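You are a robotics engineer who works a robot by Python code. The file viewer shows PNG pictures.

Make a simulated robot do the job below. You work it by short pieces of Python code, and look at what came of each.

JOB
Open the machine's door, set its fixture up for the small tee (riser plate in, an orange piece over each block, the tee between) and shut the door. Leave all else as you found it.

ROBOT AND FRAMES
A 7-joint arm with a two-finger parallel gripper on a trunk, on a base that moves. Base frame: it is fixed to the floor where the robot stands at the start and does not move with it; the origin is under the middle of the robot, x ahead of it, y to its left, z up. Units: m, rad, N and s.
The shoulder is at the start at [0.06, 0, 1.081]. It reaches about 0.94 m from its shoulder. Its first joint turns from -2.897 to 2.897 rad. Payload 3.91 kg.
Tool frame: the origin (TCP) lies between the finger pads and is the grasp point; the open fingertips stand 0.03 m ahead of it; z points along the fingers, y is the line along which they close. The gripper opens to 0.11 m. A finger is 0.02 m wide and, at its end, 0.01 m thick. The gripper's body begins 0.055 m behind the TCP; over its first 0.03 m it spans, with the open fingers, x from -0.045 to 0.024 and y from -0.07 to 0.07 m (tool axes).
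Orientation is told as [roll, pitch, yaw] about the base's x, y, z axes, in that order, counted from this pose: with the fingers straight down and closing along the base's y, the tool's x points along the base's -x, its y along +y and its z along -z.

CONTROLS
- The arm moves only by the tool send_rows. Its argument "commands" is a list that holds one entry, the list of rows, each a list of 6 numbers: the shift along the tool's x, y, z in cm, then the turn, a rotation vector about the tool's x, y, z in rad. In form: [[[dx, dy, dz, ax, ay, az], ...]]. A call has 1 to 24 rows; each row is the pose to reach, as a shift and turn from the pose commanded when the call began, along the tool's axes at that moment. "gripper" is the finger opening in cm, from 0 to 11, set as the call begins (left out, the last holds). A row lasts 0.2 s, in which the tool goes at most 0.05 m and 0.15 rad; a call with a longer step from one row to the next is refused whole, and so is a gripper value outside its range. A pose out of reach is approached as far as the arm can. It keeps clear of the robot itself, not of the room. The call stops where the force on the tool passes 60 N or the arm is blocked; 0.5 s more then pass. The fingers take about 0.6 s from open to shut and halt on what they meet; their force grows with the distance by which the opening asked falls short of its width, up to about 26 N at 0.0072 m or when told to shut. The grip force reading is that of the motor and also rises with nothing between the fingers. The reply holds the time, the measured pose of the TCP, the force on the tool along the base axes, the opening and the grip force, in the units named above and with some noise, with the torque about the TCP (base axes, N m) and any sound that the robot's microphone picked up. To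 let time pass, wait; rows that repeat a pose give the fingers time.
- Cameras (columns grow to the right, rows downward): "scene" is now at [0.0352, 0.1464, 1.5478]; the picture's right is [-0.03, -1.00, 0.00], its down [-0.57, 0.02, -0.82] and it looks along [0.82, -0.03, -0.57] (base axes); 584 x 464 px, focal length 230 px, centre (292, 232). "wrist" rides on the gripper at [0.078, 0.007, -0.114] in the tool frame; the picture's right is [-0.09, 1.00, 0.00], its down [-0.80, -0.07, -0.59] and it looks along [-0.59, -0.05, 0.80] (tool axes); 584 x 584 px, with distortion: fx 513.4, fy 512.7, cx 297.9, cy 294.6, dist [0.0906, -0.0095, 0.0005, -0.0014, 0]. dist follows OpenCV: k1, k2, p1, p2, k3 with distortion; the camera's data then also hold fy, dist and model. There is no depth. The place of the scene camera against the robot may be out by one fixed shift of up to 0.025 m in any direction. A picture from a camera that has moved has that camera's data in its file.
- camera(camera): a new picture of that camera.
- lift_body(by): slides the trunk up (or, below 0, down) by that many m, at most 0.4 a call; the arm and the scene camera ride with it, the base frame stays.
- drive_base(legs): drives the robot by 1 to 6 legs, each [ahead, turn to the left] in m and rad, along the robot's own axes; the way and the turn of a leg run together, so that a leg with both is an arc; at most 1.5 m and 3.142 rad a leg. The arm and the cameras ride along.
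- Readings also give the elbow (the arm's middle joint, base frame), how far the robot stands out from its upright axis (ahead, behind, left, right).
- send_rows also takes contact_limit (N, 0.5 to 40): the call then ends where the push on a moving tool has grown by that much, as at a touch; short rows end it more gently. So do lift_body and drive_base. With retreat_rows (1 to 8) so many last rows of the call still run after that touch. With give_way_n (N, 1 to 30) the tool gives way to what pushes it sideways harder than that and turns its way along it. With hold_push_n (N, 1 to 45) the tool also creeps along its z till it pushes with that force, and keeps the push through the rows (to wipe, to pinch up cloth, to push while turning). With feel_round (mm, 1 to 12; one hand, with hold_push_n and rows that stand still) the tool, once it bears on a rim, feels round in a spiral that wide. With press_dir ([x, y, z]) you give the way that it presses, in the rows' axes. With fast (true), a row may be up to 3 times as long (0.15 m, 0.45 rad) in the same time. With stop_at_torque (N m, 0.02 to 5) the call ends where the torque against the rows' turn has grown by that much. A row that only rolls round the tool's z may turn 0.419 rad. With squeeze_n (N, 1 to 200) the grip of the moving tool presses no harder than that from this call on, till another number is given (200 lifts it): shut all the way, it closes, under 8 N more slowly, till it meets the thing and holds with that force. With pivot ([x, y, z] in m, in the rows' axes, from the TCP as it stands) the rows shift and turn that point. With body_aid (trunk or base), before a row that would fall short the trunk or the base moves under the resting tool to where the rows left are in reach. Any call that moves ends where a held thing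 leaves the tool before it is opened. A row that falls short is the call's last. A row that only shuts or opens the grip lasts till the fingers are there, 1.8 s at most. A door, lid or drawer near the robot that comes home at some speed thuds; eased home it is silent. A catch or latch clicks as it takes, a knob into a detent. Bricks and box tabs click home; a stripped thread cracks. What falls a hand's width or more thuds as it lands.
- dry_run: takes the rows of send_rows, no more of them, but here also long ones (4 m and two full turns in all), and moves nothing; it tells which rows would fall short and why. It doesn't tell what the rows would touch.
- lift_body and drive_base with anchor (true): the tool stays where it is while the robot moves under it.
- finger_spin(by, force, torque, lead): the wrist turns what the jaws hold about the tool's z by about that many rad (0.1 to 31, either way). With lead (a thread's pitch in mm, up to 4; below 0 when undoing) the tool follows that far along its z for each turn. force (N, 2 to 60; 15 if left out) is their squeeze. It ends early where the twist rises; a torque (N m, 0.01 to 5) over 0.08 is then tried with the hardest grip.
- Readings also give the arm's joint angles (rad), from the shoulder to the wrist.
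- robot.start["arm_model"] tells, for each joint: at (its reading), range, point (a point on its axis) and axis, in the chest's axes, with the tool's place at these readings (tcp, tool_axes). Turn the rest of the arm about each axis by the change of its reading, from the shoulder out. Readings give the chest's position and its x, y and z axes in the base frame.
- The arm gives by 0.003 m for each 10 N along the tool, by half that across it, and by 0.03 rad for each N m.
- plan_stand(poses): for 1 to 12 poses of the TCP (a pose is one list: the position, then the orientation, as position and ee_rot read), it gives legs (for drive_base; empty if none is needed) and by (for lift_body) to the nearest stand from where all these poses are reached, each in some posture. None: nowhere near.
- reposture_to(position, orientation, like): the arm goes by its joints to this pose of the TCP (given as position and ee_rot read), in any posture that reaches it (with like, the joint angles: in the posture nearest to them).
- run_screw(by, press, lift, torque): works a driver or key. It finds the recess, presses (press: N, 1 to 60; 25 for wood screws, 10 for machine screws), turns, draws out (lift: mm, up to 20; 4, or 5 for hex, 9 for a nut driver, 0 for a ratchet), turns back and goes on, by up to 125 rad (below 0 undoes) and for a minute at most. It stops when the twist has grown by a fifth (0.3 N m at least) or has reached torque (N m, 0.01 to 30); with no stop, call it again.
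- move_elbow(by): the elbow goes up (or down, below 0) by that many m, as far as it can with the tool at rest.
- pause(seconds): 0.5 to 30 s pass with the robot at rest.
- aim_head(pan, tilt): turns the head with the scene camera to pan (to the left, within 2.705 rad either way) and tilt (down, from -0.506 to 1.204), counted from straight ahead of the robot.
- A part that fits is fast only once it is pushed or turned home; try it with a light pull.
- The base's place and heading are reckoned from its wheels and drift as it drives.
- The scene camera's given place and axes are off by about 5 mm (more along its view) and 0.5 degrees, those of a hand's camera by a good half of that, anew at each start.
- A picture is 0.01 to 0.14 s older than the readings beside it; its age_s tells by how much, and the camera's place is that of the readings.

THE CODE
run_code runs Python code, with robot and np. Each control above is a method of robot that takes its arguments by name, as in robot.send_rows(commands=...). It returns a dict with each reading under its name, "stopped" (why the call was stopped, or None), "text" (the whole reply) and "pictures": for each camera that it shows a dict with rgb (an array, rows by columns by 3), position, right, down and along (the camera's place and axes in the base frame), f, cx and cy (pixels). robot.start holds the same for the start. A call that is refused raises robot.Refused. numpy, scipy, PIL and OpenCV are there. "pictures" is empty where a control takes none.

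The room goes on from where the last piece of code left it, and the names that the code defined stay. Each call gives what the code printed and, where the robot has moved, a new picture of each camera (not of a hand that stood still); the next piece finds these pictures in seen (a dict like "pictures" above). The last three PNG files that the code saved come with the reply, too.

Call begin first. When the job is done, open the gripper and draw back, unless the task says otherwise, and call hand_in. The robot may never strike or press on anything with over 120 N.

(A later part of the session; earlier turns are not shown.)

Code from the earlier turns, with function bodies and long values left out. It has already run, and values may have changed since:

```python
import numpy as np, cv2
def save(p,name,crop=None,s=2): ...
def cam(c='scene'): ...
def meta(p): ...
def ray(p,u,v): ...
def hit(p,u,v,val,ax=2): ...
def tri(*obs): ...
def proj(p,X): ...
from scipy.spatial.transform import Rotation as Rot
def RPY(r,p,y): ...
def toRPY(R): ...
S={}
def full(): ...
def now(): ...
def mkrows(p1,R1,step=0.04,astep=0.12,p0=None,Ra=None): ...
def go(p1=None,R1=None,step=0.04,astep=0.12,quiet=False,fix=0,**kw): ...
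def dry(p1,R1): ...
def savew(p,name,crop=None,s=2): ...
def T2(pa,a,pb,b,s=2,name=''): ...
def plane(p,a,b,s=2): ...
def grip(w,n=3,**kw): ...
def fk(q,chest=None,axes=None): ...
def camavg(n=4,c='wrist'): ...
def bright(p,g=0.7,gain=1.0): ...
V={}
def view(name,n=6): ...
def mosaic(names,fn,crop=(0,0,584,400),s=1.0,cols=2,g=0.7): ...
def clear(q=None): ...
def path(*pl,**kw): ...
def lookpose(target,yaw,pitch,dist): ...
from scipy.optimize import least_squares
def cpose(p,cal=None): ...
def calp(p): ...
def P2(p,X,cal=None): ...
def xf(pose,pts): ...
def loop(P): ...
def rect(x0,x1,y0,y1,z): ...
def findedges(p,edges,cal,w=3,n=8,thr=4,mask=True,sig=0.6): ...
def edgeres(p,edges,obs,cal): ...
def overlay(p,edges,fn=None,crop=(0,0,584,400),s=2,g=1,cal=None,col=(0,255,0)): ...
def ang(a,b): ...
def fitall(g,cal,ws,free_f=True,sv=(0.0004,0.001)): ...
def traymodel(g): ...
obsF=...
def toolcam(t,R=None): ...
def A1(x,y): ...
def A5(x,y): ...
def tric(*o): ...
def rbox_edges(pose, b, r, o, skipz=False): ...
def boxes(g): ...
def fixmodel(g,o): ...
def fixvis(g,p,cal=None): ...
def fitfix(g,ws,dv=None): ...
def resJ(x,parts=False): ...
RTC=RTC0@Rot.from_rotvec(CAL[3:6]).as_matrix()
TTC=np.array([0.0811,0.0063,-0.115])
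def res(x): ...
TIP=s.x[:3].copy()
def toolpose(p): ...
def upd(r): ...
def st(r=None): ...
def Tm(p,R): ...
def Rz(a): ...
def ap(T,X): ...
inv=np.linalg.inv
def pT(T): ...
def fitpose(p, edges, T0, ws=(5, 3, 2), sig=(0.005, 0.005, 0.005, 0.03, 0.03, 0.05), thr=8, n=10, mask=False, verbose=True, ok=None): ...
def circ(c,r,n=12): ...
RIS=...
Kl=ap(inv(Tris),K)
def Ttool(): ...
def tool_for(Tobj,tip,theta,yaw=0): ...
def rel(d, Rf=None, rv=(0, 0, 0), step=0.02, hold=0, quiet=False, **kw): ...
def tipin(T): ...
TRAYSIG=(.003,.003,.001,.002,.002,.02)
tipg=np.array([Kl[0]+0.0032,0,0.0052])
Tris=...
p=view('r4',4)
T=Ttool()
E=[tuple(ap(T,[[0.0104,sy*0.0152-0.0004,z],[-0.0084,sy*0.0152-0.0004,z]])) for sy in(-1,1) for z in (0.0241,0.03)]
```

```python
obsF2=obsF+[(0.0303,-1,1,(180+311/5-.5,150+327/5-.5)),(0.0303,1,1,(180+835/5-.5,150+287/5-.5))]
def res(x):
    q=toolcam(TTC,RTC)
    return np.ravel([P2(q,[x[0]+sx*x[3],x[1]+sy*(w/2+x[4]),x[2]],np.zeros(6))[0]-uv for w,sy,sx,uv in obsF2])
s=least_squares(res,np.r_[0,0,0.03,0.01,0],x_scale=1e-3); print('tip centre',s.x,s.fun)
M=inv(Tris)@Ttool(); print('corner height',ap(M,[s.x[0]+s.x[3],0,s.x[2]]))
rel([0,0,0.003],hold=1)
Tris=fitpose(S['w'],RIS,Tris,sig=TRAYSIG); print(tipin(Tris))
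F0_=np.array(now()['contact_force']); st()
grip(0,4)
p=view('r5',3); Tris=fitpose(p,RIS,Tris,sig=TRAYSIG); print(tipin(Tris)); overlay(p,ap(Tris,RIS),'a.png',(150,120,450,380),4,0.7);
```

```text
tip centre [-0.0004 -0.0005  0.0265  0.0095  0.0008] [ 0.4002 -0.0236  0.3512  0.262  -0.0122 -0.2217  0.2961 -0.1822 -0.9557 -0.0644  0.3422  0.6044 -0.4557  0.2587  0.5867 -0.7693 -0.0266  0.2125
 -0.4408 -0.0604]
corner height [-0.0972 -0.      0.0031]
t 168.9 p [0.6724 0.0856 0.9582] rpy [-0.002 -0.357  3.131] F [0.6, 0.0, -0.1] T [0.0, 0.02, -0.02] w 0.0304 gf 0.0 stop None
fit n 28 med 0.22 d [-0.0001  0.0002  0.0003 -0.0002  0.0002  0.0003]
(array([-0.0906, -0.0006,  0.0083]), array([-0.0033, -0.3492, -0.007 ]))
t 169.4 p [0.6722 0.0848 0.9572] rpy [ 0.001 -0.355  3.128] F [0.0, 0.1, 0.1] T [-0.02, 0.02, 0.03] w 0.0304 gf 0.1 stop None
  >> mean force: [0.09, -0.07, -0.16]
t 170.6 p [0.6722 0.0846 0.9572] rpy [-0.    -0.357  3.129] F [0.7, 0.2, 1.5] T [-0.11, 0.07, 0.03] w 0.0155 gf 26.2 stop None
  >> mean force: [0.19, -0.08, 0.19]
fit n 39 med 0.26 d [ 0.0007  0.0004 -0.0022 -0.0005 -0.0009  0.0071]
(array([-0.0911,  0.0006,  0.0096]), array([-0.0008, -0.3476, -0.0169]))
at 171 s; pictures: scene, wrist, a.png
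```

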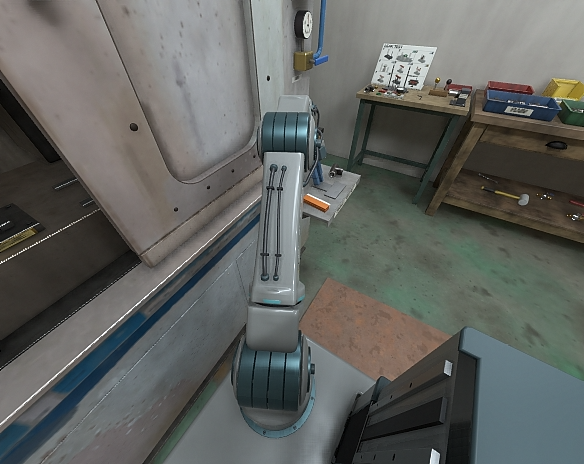

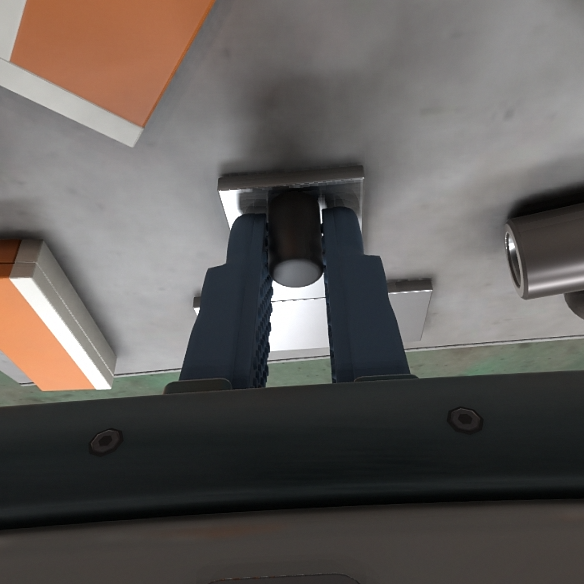

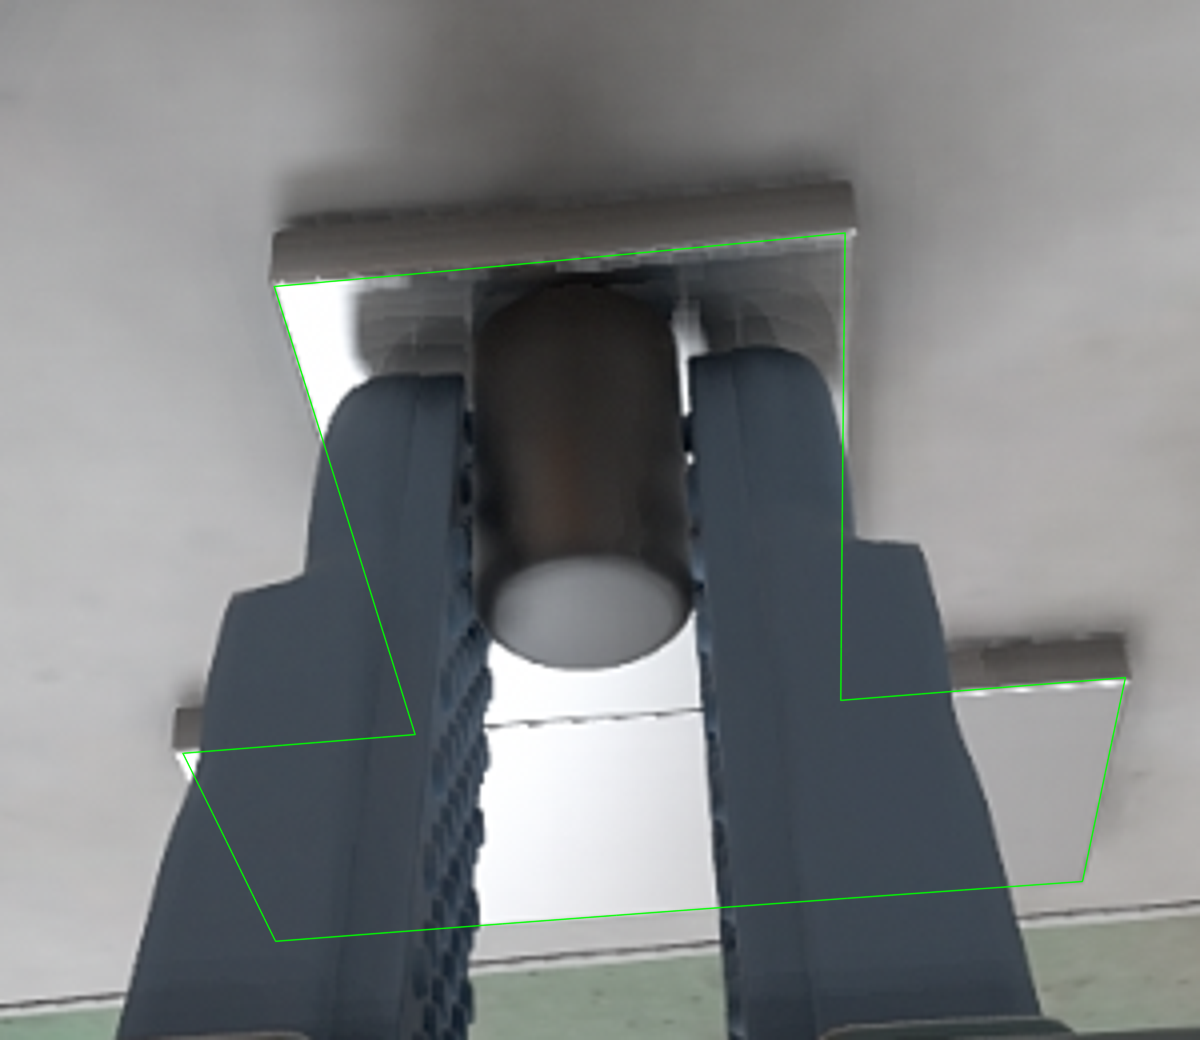

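```python
TIP=np.array([-0.0004,-0.0005,0.0295])
Hris0=inv(Ttool())@Tris
rel([0,0,0.012],step=0.003,hold=1)
rel([0,0,0.03],step=0.01)
p=view('r6',3); st()
Tris=fitpose(p,RIS,Ttool()@Hris0,sig=(.001,.001,.001,.01,.05,.02)); Hris=inv(Ttool())@Tris; print(pT(Tris),pT(inv(Hris0)@Hris)); overlay(p,ap(Ttool()@Hris0,RIS),'a.png',(150,120,450,380),4,0.7);
```

```text
t 172.4 p [0.6711 0.0854 0.9702] rpy [-0.001 -0.352  3.129] F [-0.2, 0.1, -3.2] T [-0.01, -0.14, -0.03] w 0.0155 gf 26.4 stop None
t 173.8 p [0.6716 0.0855 1.0003] rpy [ 0.001 -0.351  3.13 ] F [0.7, 0.3, -2.2] T [-0.01, -0.17, -0.01] w 0.0155 gf 25.7 stop None
t 174.3 p [0.6716 0.0856 1.    ] rpy [ 0.    -0.351  3.13 ] F [-0.1, 0.1, -2.7] T [0.01, -0.13, -0.02] w 0.0155 gf 26.1 stop None
  >> mean force: [0.28, -0.01, -3.29]
fit n 40 med 0.18 d [ 0.0001 -0.0001 -0.      0.0008 -0.0016 -0.0003]
[0.573  0.0861 0.9677] [ 0.0017 -0.0055 -3.136 ] [ 0.0001 -0.0001 -0.    ] [ 0.0008 -0.0016 -0.0003]
at 174 s; pictures: scene, wrist, a.png
```

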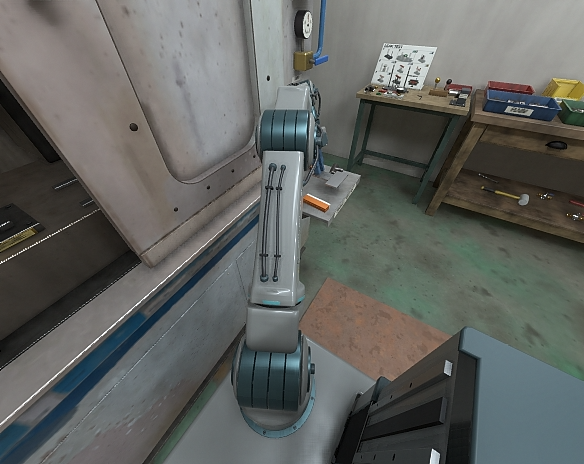

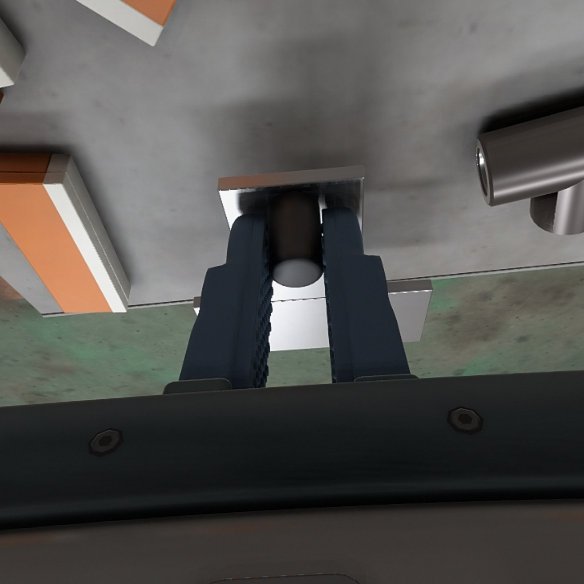

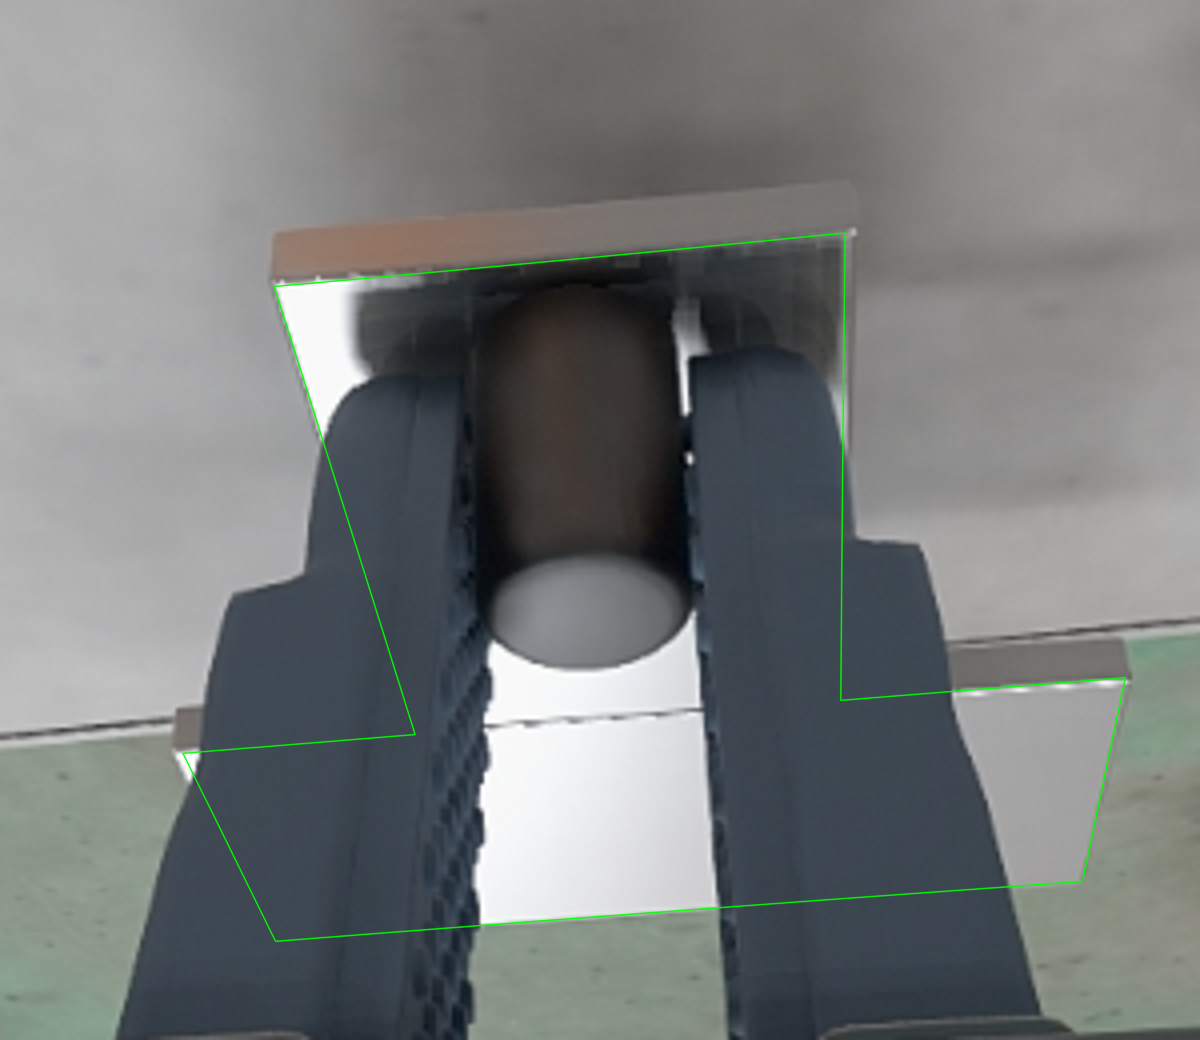

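```python
def carry(*pl,**kw): path(*pl,step=0.025,astep=0.09,**kw)
carry(([0.66,0.12,1.06],RPY(0,-0.35,-2.5)),([0.64,0.25,1.09],RPY(0,-0.35,-1.3)),([0.68,0.50,1.12],RPY(0,-0.35,-0.9)))
robot.aim_head(pan=-0.15,tilt=0.55)
carry(([0.71,0.76,1.14],RPY(0,-0.35,-0.5)),([0.86,0.785,1.14],RPY(0,-0.35,0.033)),([0.98,0.788,1.135],RPY(0,-0.35,0.033)))
```

```text
[0.6591 0.1198 1.0593] [-0.002 -0.356 -2.505] q [1.096, 0.476, 0.038, 1.293, -0.382, 1.344, 1.524] el [0.5449, 0.471, 1.2837] F [0.3, 0.1, -2.8] w 0.0155 {'door': 0.055, 'handle': 0.183, 'pad': 0.55, 'brk': 0.519}
[0.637  0.2514 1.0913] [ 0.005 -0.353 -1.303] q [1.286, -0.026, 0.178, 1.881, -0.068, 0.941, 0.222] el [0.4621, 0.6282, 1.3417] F [-0.2, 0.5, -3.4] w 0.0155 {'door': 0.147, 'handle': 0.186, 'pad': 0.563, 'brk': 0.527}
[0.6789 0.4995 1.1177] [-0.008 -0.345 -0.893] q [1.23, -0.562, 0.426, 2.175, 0.211, 1.143, 0.01] el [0.4047, 0.8232, 1.3022] F [-0.1, -0.3, -2.9] w 0.0155 {'door': 0.114, 'handle': 0.103, 'pad': 0.455, 'brk': 0.422}
[0.7114 0.7606 1.144 ] [-0.003 -0.352 -0.494] q [1.171, -0.974, 0.71, 2.049, 0.609, 1.522, -0.028] el [0.3558, 0.9384, 1.1968] F [0.1, -0.6, -3.5] w 0.0155 {'door': 0.143, 'handle': 0.195, 'pad': 0.365, 'brk': 0.364}
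[0.8588 0.7836 1.1408] [-0.001 -0.356  0.029] q [1.396, -0.609, 1.159, 1.789, 0.667, 1.279, -0.333] el [0.4499, 0.8624, 1.2833] F [0.7, 0.1, -3.0] w 0.0155 {'door': 0.087, 'handle': 0.153, 'pad': 0.221, 'brk': 0.231}
[0.9246 0.7855 1.1367] [-0.003 -0.356  0.029] q [1.684, -0.59, 1.424, 1.618, 0.688, 1.272, -0.309] el [0.5096, 0.8574, 1.2789] F [0.7, 0.5, -0.3] w 0.0 {'door': 0.085, 'handle': 0.16, 'pad': 0.156, 'brk': 0.167}
t 189.8 p [0.9246 0.7855 1.1367] rpy [-0.002 -0.357  0.03 ] F [0.7, 0.5, -0.3] T [0.02, 0.03, 0.01] w 0.0 gf 18.7 stop stopped in row 5: the held thing left the tool; the commanded pose is now the measured one
  >> heard: thud
Traceback (most recent call last):
  File "code47", line 5, in <module>
    carry(([0.71,0.76,1.14],RPY(0,-0.35,-0.5)),([0.86,0.785,1.14],RPY(0,-0.35,0.033)),([0.98,0.788,1.135],RPY(0,-0.35,0.033)))
    ~~~~~^^^^^^^^^^^^^^^^^^^^^^^^^^^^^^^^^^^^^^^^^^^^^^^^^^^^^^^^^^^^^^^^^^^^^^^^^^^^^^^^^^^^^^^^^^^^^^^^^^^^^^^^^^^^^^^^^^^^^
  File "code47", line 2, in carry
    def carry(*pl,**kw): path(*pl,step=0.025,astep=0.09,**kw)
                         ~~~~^^^^^^^^^^^^^^^^^^^^^^^^^^^^^^^^
  File "code30", line 13, in path
    if r['stopped'] or 'out of reach' in r['text']: st(r); raise RuntimeError('stopped')
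                                                           ^^^^^^^^^^^^^^^^^^^^^^^^^^^^^
RuntimeError: stopped
at 190 s; pictures: scene, wrist
```

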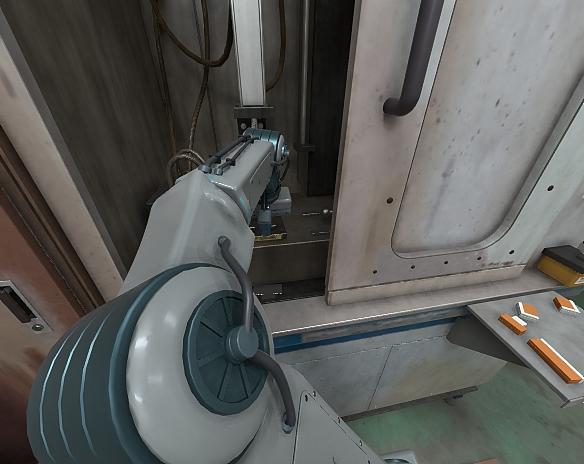

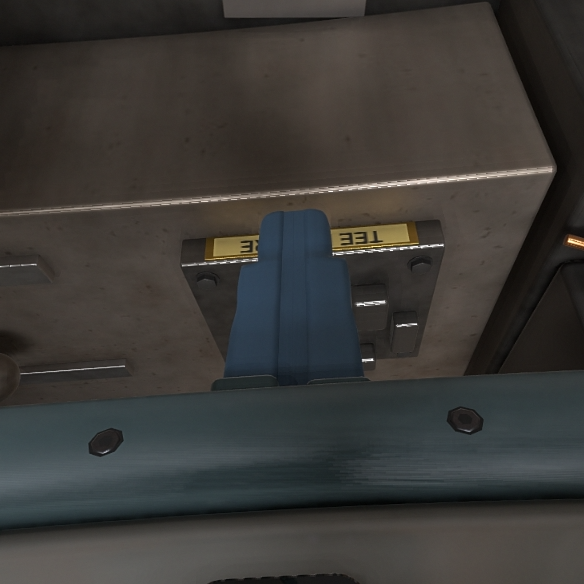

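```python
save(bright(seen['scene'],0.6),'a.png',(220,220,340,330),8)
r=upd(robot.move_elbow(by=0.08)); full()
path(([0.88,0.79,1.14],RPY(0,0.0,0.033)),gripper=8)
p=view('d0',4); save(bright(p,0.6),'b.png',(0,0,584,400),2)
```

```text
q [2.096, -0.124, 2.33, 1.618, 0.012, 1.089, 0.216] elbow [0.5101, 0.7023, 1.3333] base [0.3933, 0.6536, -0.002] trunk [-0.407, 0.203] chest [0.3893, 0.6549, 0.9646] out [0.556, 0.255, 0.258, 0.258]
[0.8812 0.7909 1.1425] [-0.002  0.001  0.032] q [2.049, -0.264, 2.159, 1.471, 0.216, 1.524, 0.079] el [0.5313, 0.7478, 1.3207] F [-0.6, -0.1, -0.2] w 0.0799 {'door': 0.087, 'handle': 0.146, 'pad': 0.163, 'brk': 0.138}
at 193 s; pictures: scene, wrist, a.png, b.png
```

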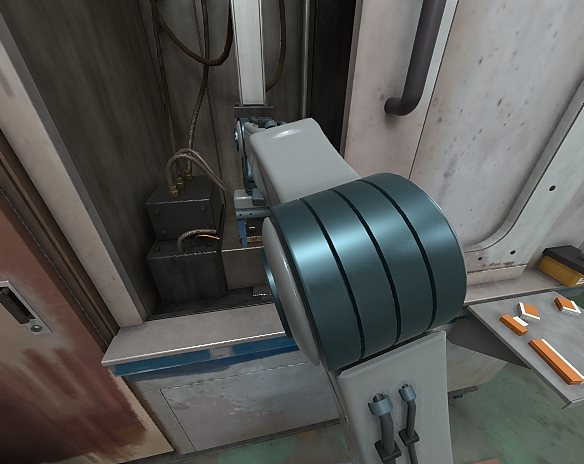

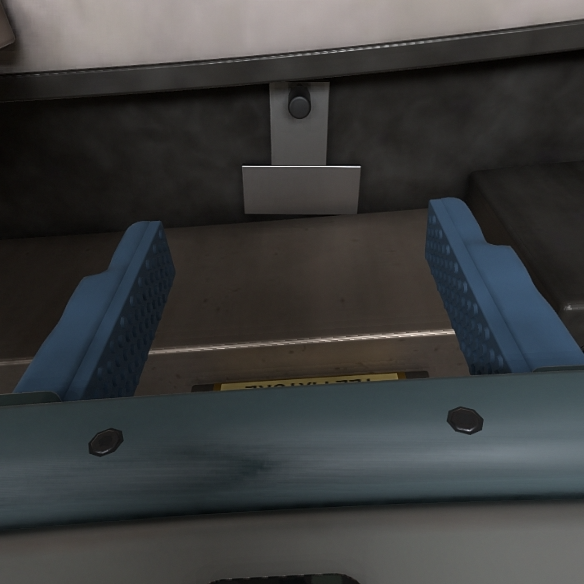

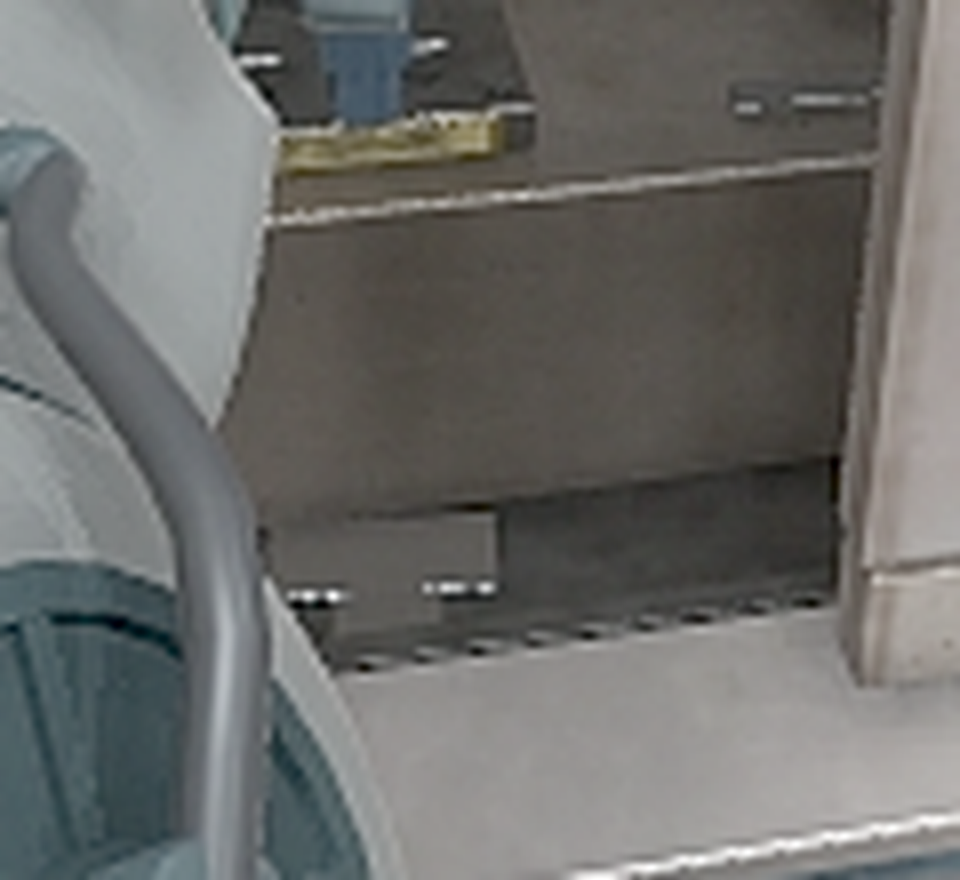

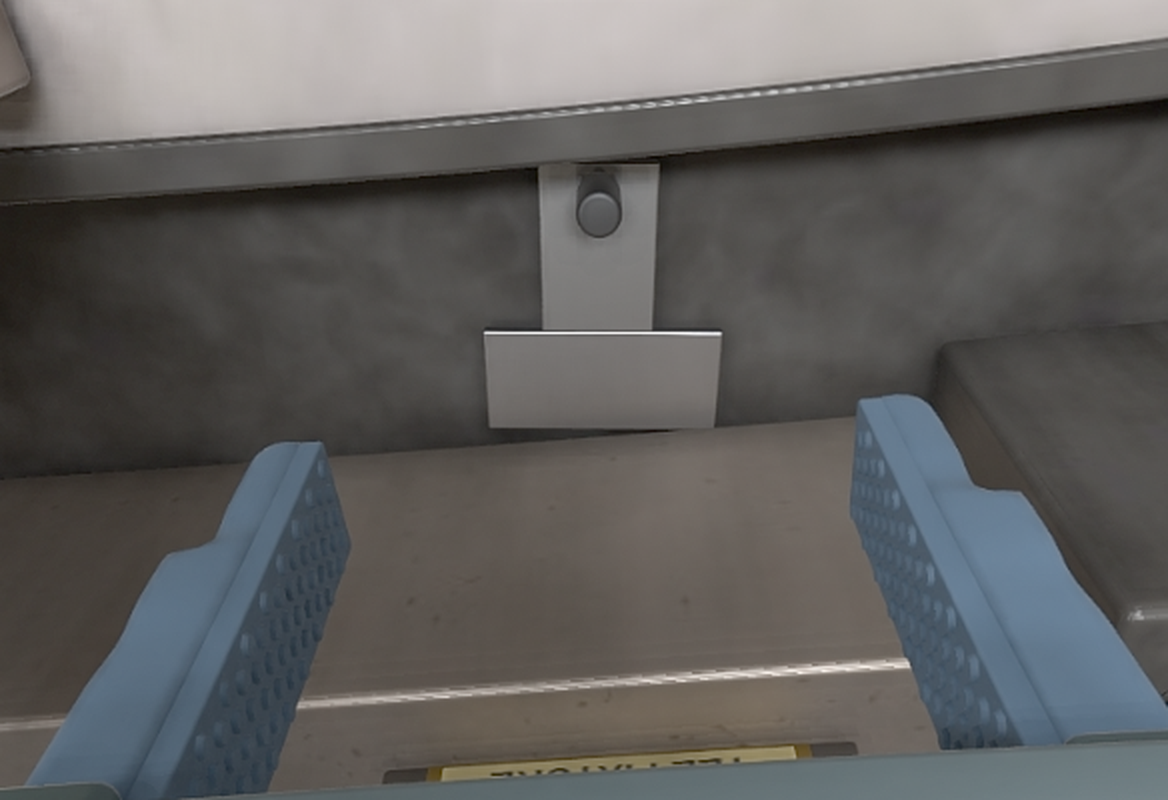

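```python
path(([0.90,0.79,1.12],RPY(0,0.12,0.5)))
p=view('d1',4); save(bright(p,0.55),'a.png',(0,0,584,400),2)
path(([0.90,0.80,1.12],RPY(0,0.0,-0.9)))
p=view('d2',4); save(bright(p,0.55),'b.png',(0,0,584,400),2)
```

```text
[0.9    0.7884 1.1182] [-0.001  0.115  0.498] q [2.157, -0.4, 2.178, 1.393, 0.274, 1.616, -0.463] el [0.5667, 0.777, 1.3021] F [0.2, -0.2, 0.4] w 0.0799 {'door': 0.099, 'handle': 0.166, 'pad': 0.125, 'brk': 0.106}
[0.8986 0.8022 1.1207] [-0.003  0.007 -0.902] q [1.923, -0.487, 1.813, 1.459, 0.475, 1.562, 0.813] el [0.5506, 0.815, 1.2908] F [-0.6, 0.3, -0.2] w 0.0799 {'door': 0.104, 'handle': 0.18, 'pad': 0.145, 'brk': 0.125}
at 198 s; pictures: scene, wrist, a.png, b.png
```

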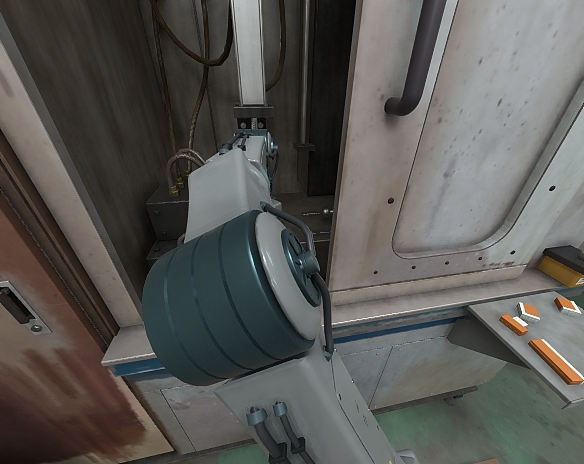

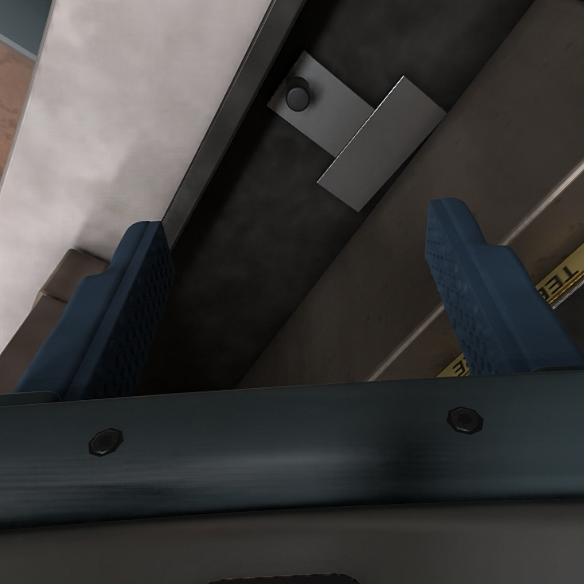

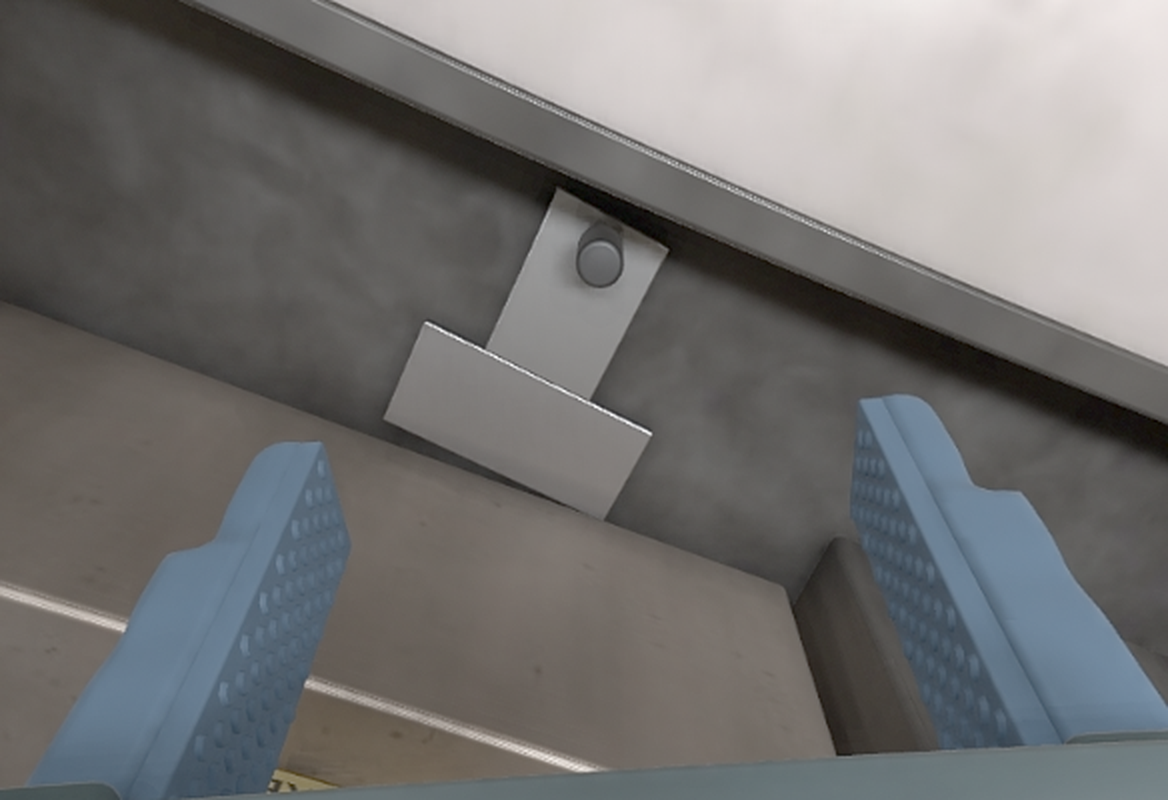

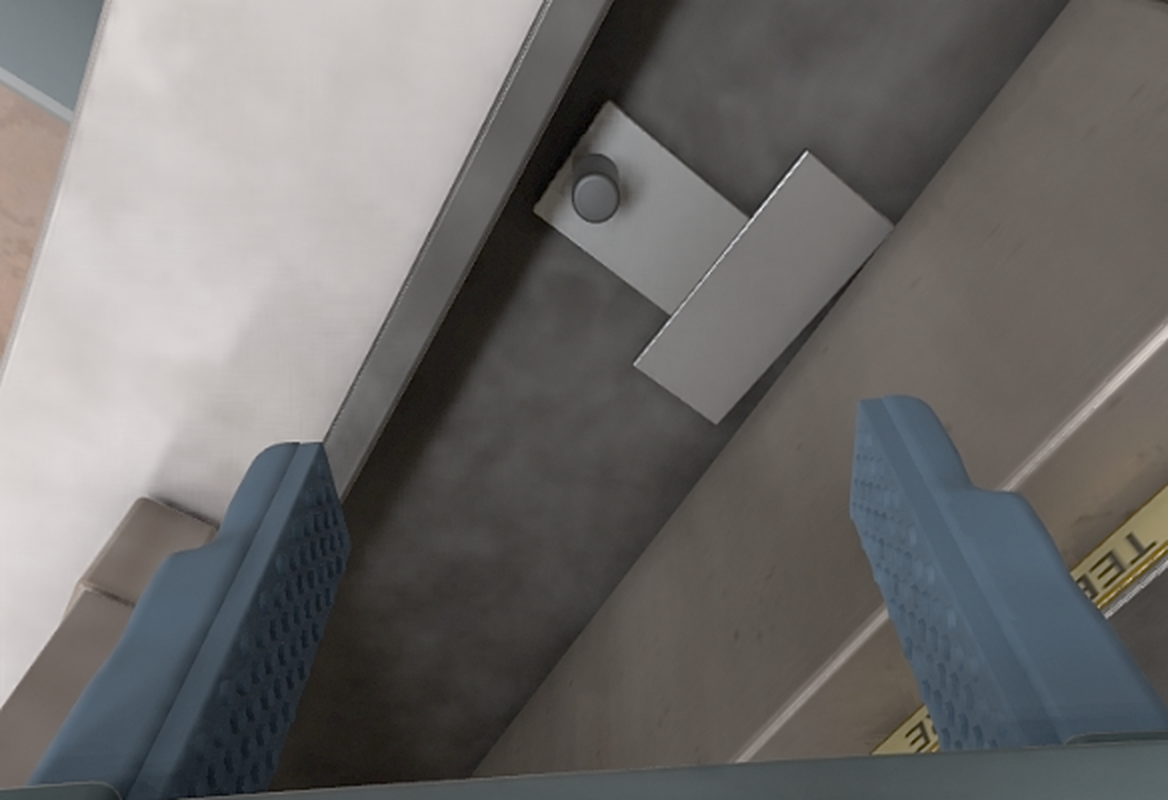

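```python
def H(n,x,y,s=2): return (V[n],(x+.5)/s-.5,(y+.5)/s-.5)
pts=dict(backR=((489,427),(384,418),(716,424)),backL=((716,428),(605,519),(895,227)),frR=((485,332),(427,323),(635,364)),frL=((722,333),(652,435),(806,151)),stemL=((660,164),(669,250),(608,102)),knob=((598,214),(600,264),(596,197)))
Q={}
for k,v in pts.items():
    Q[k],e=tric(*[H(n,*uv) for n,uv in zip(('d0','d1','d2'),v)]); print(k,Q[k],e)
def planec(n,a,b):
    p=calp(V[n]); o,d1=ray(p,a[0]/2-.25,a[1]/2-.25);_,d2=ray(p,b[0]/2-.25,b[1]/2-.25);nn=np.cross(d1,d2);nn/=np.linalg.norm(nn);return nn,nn@o
def line3(name,*ls,y=0.79):
    Ps=[planec(*l) for l in ls]; A=np.array([[n[0],n[2]] for n,c in Ps]); b=np.array([c-n[1]*y for n,c in Ps]); x=np.linalg.lstsq(A,b,rcond=None)[0]; print(name,x,A@x-b)
line3('sill inner',('d0',(300,187),(900,133)),('d1',(300,52),(900,316)),('d2',(612,5),(346,497)))
line3('sill outer',('d0',(300,132),(900,73)),('d1',(400,35),(900,248)),('d2',(545,5),(330,430)))
line3('table bottom',('d0',(200,465),(800,421)),('d1',(50,318),(760,575)),('d2',(1050,15),(490,750)))
line3('table top',('d0',(330,703),(890,666)),('d1',(40,601),(560,760)),('d2',(1160,332),(745,755)))
print('box top corner',hit(calp(V['d0']),1135/2,614/2,1.05),'box bottom',hit(calp(V['d0']),945/2,345/2,0.89),hit(calp(V['d1']),842/2,538/2,0.89))
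print('door corner',hit(calp(V['d2']),148/2,497/2,0.935),hit(calp(V['d2']),220/2,523/2,0.935))
```

```text
backR [0.9982 0.7409 0.8677] [0.0005, 0.0009, 0.0013]
backL [1.0031 0.8353 0.8688] [0.0009, 0.0008, 0.0008]
frR [0.9568 0.7442 0.8682] [0.0002, 0.0011, 0.0013]
frL [0.9619 0.8371 0.8689] [0.0006, 0.0015, 0.0016]
stemL [0.8981 0.8134 0.8696] [0.0006, 0.0013, 0.0013]
knob [0.9079 0.7913 0.8898] [0.0002, 0.0012, 0.0014]
sill inner [0.8795 0.9404] [ 0.0002 -0.0006 -0.0004]
sill outer [0.8653 0.9366] [ 0.0001 -0.0003 -0.0002]
table bottom [0.9942 0.8903] [ 0.0005 -0.0011 -0.0006]
table top [0.9961 1.0364] [ 0.0002 -0.0004 -0.0002]
box top corner [0.9673 0.9221 1.05  ] box bottom [0.9635 0.9186 0.89  ] [0.9649 0.9164 0.89  ]
door corner [0.8292 0.6376 0.935 ] [0.8525 0.6408 0.935 ]
at 198 s; pictures: none, as the robot has not moved
```

```python
Tris=Tm([1.0005,0.786,0.8685],Rz(-0.052))
Tris=fitpose(V['d0'],RIS,Tris,ws=(6,4,2),sig=(.004,.004,.003,.005,.005,.03),thr=5); print(pT(Tris))
path(([0.90,0.79,1.10],RPY(0,-0.07,-0.05)),gripper=6.2)
tipg=np.array([-0.056,0,-0.0038])
path(tool_for(Tris,tipg+[-0.008,0,0.10],0.07))
p=view('d3',4); Tris=fitpose(p,RIS,Tris,ws=(6,4,2),sig=(.003,.003,.002,.003,.003,.02),thr=5); print(pT(Tris),tipin(Tris))
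overlay(p,ap(Tris,RIS),'a.png',g=0.55);
```

```text
fit n 80 med 0.11 d [ 0.0002  0.0001  0.0003 -0.0029 -0.0046 -0.0045]
[1.0007 0.7861 0.8688] [-0.0029 -0.0046 -0.0565]
[0.8991 0.7889 1.1001] [-0.008 -0.073 -0.046] q [1.936, -0.351, 1.969, 1.574, 0.314, 1.363, 0.056] el [0.5313, 0.7779, 1.3141] F [-0.2, 0.9, -0.2] w 0.0618 {'door': 0.092, 'handle': 0.167, 'pad': 0.159, 'brk': 0.144}
[0.9375 0.7903 0.9969] [ 0.004 -0.071 -0.057] q [2.11, -0.511, 2.107, 1.667, 0.471, 1.162, -0.052] el [0.5803, 0.8117, 1.2845] F [0.5, 0.1, -0.3] w 0.0618 {'door': 0.097, 'handle': 0.2, 'pad': 0.127, 'brk': 0.17}
fit n 70 med 0.1 d [-0.001  -0.0007 -0.0014  0.0028 -0.0107 -0.002 ]
[0.9996 0.7855 0.8674] [-0.0001 -0.0153 -0.0585] (array([-0.0582,  0.0008,  0.101 ]), array([ 0.0035, -0.055 , -0.0013]))
at 203 s; pictures: scene, wrist, a.png
```

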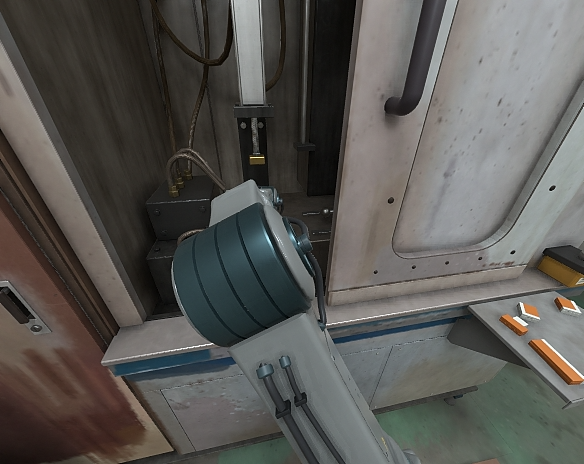

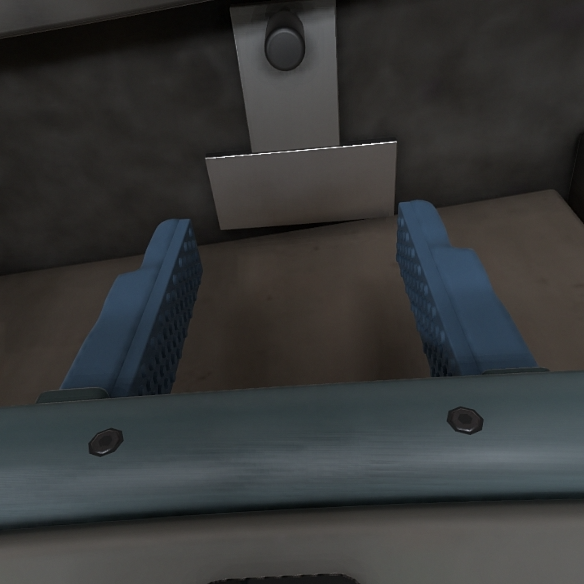

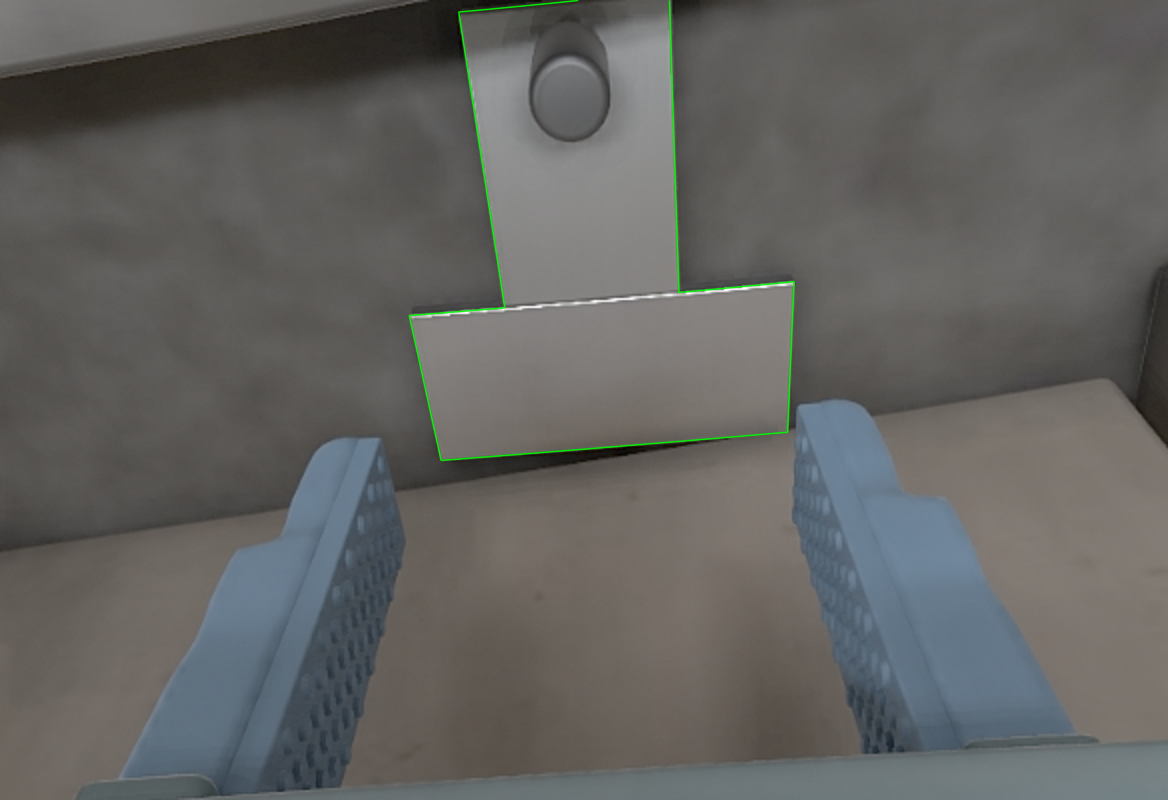

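```python
def level(T):
    a=np.arctan2(T[1,0],T[0,0]); return Tm(T[:3,3],Rz(a))
def fitlevel(p,edges,T0,sig=(.003,.003,.002,.001,.001,.02),**kw): return fitpose(p,edges,level(T0),sig=sig,**kw)
Tris=fitlevel(p,RIS,Tris,thr=5)
go(*tool_for(Tris,tipg+[-0.001,0,0.022],0.07),step=0.01,contact_limit=6)
p=view('d4',4); Tris=fitlevel(p,RIS,Tris,thr=5); print(pT(Tris),tipin(Tris)); full(); print(clear())
overlay(p,ap(Tris,RIS),'a.png',g=0.55);
```

```text
fit n 70 med 0.13 d [-0.0001 -0.     -0.0003  0.0001 -0.0007 -0.0003]
t 206.3 p [0.9367 0.7904 0.9118] rpy [ 0.003 -0.07  -0.059] F [0.0, -0.3, -0.5] T [0.0, 0.0, 0.0] w 0.0618 gf 0.1 stop None
fit n 51 med 0.19 d [-0.0009  0.0006  0.0019  0.0002 -0.0006  0.0001]
[0.9987 0.7861 0.869 ] [ 0.0002 -0.0006 -0.0587] (array([-0.0597,  0.0002,  0.0135]), array([ 0.0025, -0.0695, -0.0006]))
q [2.159, -0.606, 2.185, 1.794, 0.585, 0.976, -0.141] elbow [0.6054, 0.8325, 1.2602] base [0.3933, 0.6536, -0.002] trunk [-0.407, 0.203] chest [0.3884, 0.6543, 0.9651] out [0.589, 0.255, 0.258, 0.258]
{'door': 0.097, 'handle': 0.23, 'pad': 0.165, 'brk': 0.24}
at 207 s; pictures: scene, wrist, a.png
```

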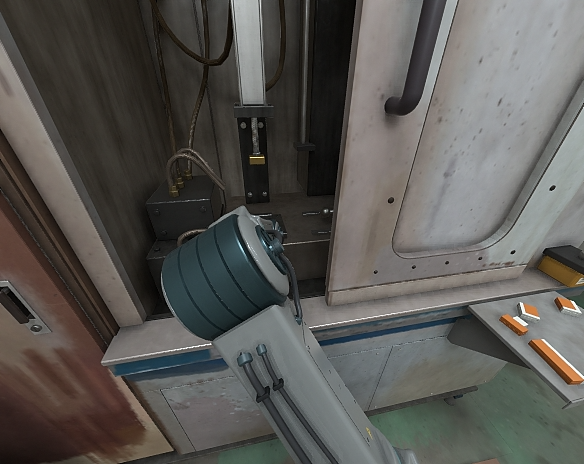

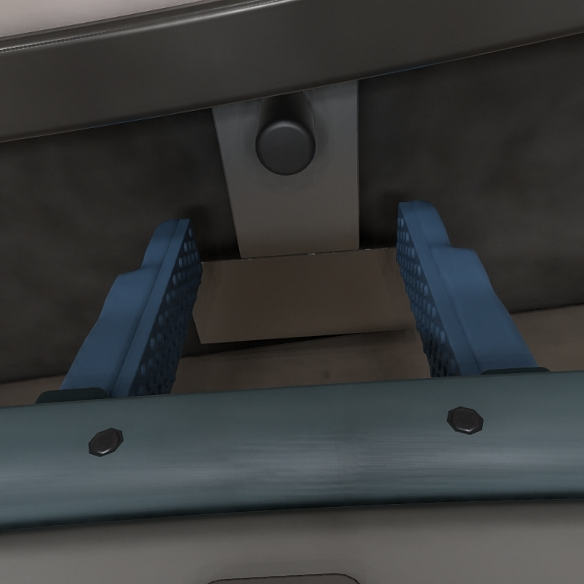

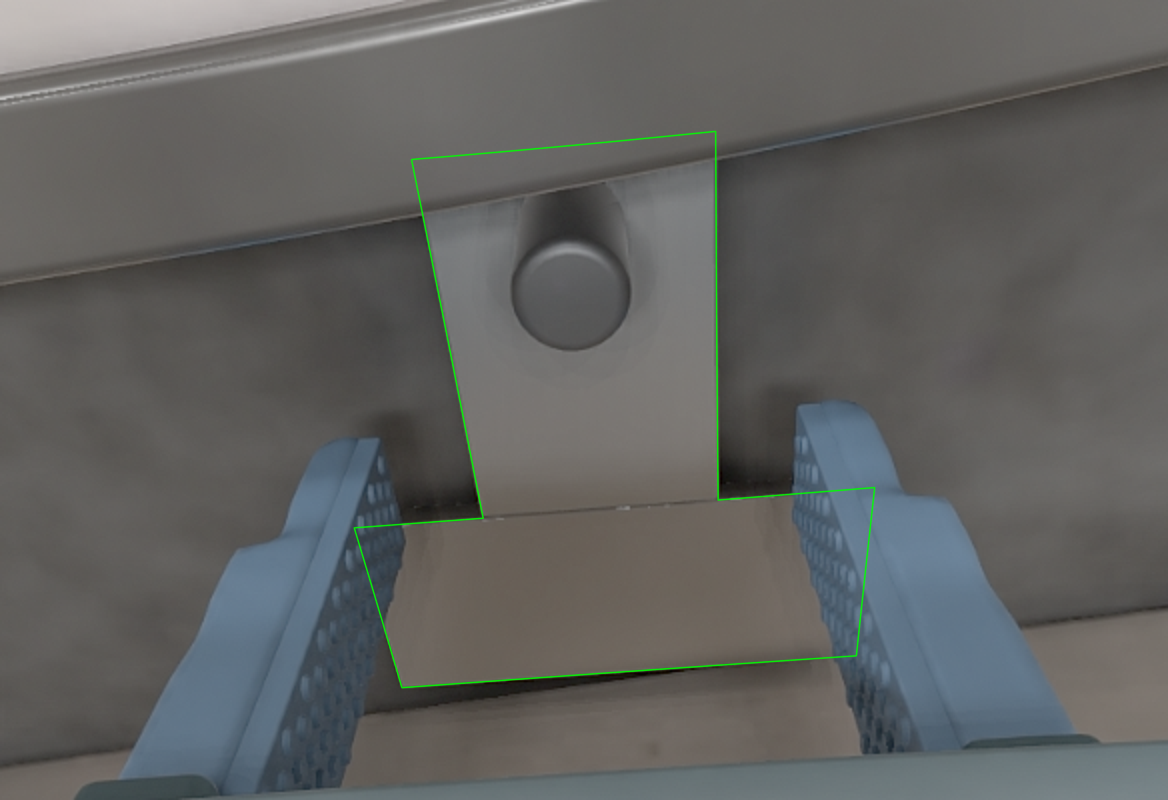

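```python
def mf(r=None):
    r=r or S['r']
    for l in r['text'].split('\n'):
        if 'mean force' in l: return np.array(eval(l.split(':')[1]))
    return np.array(r['contact_force'])
rel([0.003,0,-0.008],step=0.004,contact_limit=5)
rel([0,0,-0.016],step=0.001,contact_limit=3.5)
Tris=fitlevel(S['w'],RIS,Tris,thr=5); print(tipin(Tris))
for k in range(5):
    r=rel([0,0,-0.0007],hold=2,quiet=True); Tris=fitlevel(S['w'],RIS,Tris,thr=5,verbose=False); print(mf(),tipin(Tris)[0])
    if mf()[2]>0.8: break
```

```text
t 207.8 p [0.939  0.7893 0.9053] rpy [ 0.003 -0.07  -0.06 ] F [0.1, 0.4, -0.7] T [-0.02, 0.01, 0.03] w 0.0618 gf 0.1 stop None
t 211.7 p [0.9403 0.7918 0.8926] rpy [ 0.001 -0.07  -0.057] F [-0.6, 0.7, 0.4] T [-0.02, 0.01, -0.02] w 0.0618 gf 0.1 stop stopped in row 17: the force on the tool changed by as much as was asked; the commanded pose now lies on the row's line, as far along as the tool got
fit n 48 med 0.3 d [ 0.0006  0.0006 -0.0005  0.     -0.0005  0.0015]
(array([-0.0569,  0.0013, -0.0052]), array([ 0.0009, -0.0698, -0.0001]))
[0.04 0.01 0.04] [-0.0565  0.0012 -0.0066]
[0.49 0.08 0.14] [-0.0564  0.0013 -0.0067]
[ 0.11 -0.33 -0.09] [-0.0568  0.0005 -0.0066]
[0.1  0.1  0.98] [-0.0567  0.0006 -0.0072]
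at 215 s; pictures: scene, wrist
```

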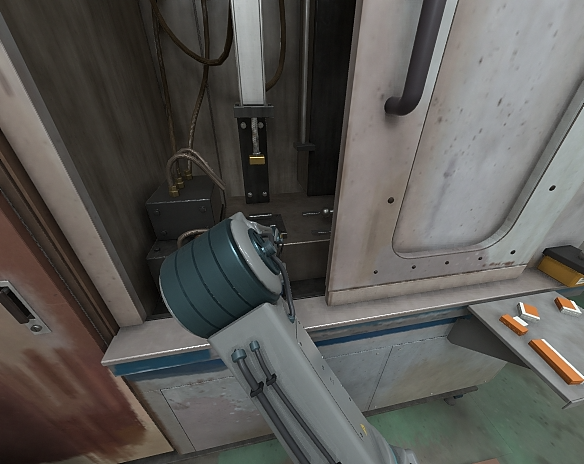

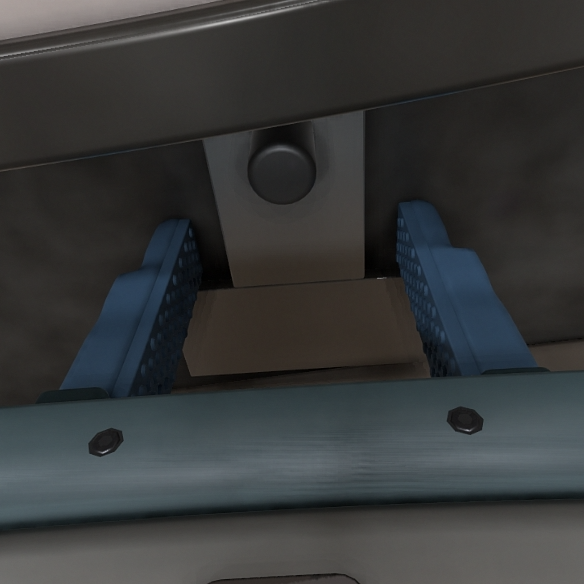

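```python
TIP=np.array([-0.0004,-0.0005,0.027])
grip(0,5)
p=view('d5',3); Tris=fitlevel(p,RIS,Tris,thr=5); Hris=inv(Ttool())@Tris; print(tipin(Tris))
rel([-0.003,0,0.012],step=0.002,hold=1)
p=view('d6',3); st(); T=fitpose(p,RIS,Ttool()@Hris,sig=(.001,.001,.001,.01,.05,.02),thr=5); print(pT(inv(Ttool()@Hris)@T))
overlay(p,ap(Ttool()@Hris,RIS),'a.png',g=0.55);
```

```text
t 216.4 p [0.9395 0.7898 0.8919] rpy [ 0.001 -0.069 -0.057] F [-1.6, 0.8, 6.4] T [-0.02, -0.07, -0.01] w 0.0429 gf 25.7 stop None
  >> mean force: [-0.33, 0.23, 4.61]
fit n 35 med 0.41 d [ 0.0007  0.0011 -0.0006  0.0002 -0.0004  0.0065]
(array([-0.0578,  0.    , -0.004 ]), array([ 0.0003, -0.0685, -0.0035]))
t 218.6 p [0.9384 0.7901 0.9005] rpy [-0.002 -0.069 -0.057] F [-0.3, 0.0, -2.9] T [-0.01, 0.03, -0.01] w 0.0429 gf 26.5 stop None
t 219.1 p [0.9382 0.7901 0.9003] rpy [-0.002 -0.068 -0.057] F [0.1, 0.1, -3.3] T [-0.02, 0.03, -0.01] w 0.0429 gf 25.9 stop None
  >> mean force: [-0.2, 0.01, -2.87]
fit n 36 med 0.27 d [-0.0002 -0.      0.0003  0.006  -0.0067  0.0003]
[-0.0002 -0.      0.0003] [ 0.006  -0.0067  0.0003]
at 219 s; pictures: scene, wrist, a.png
```

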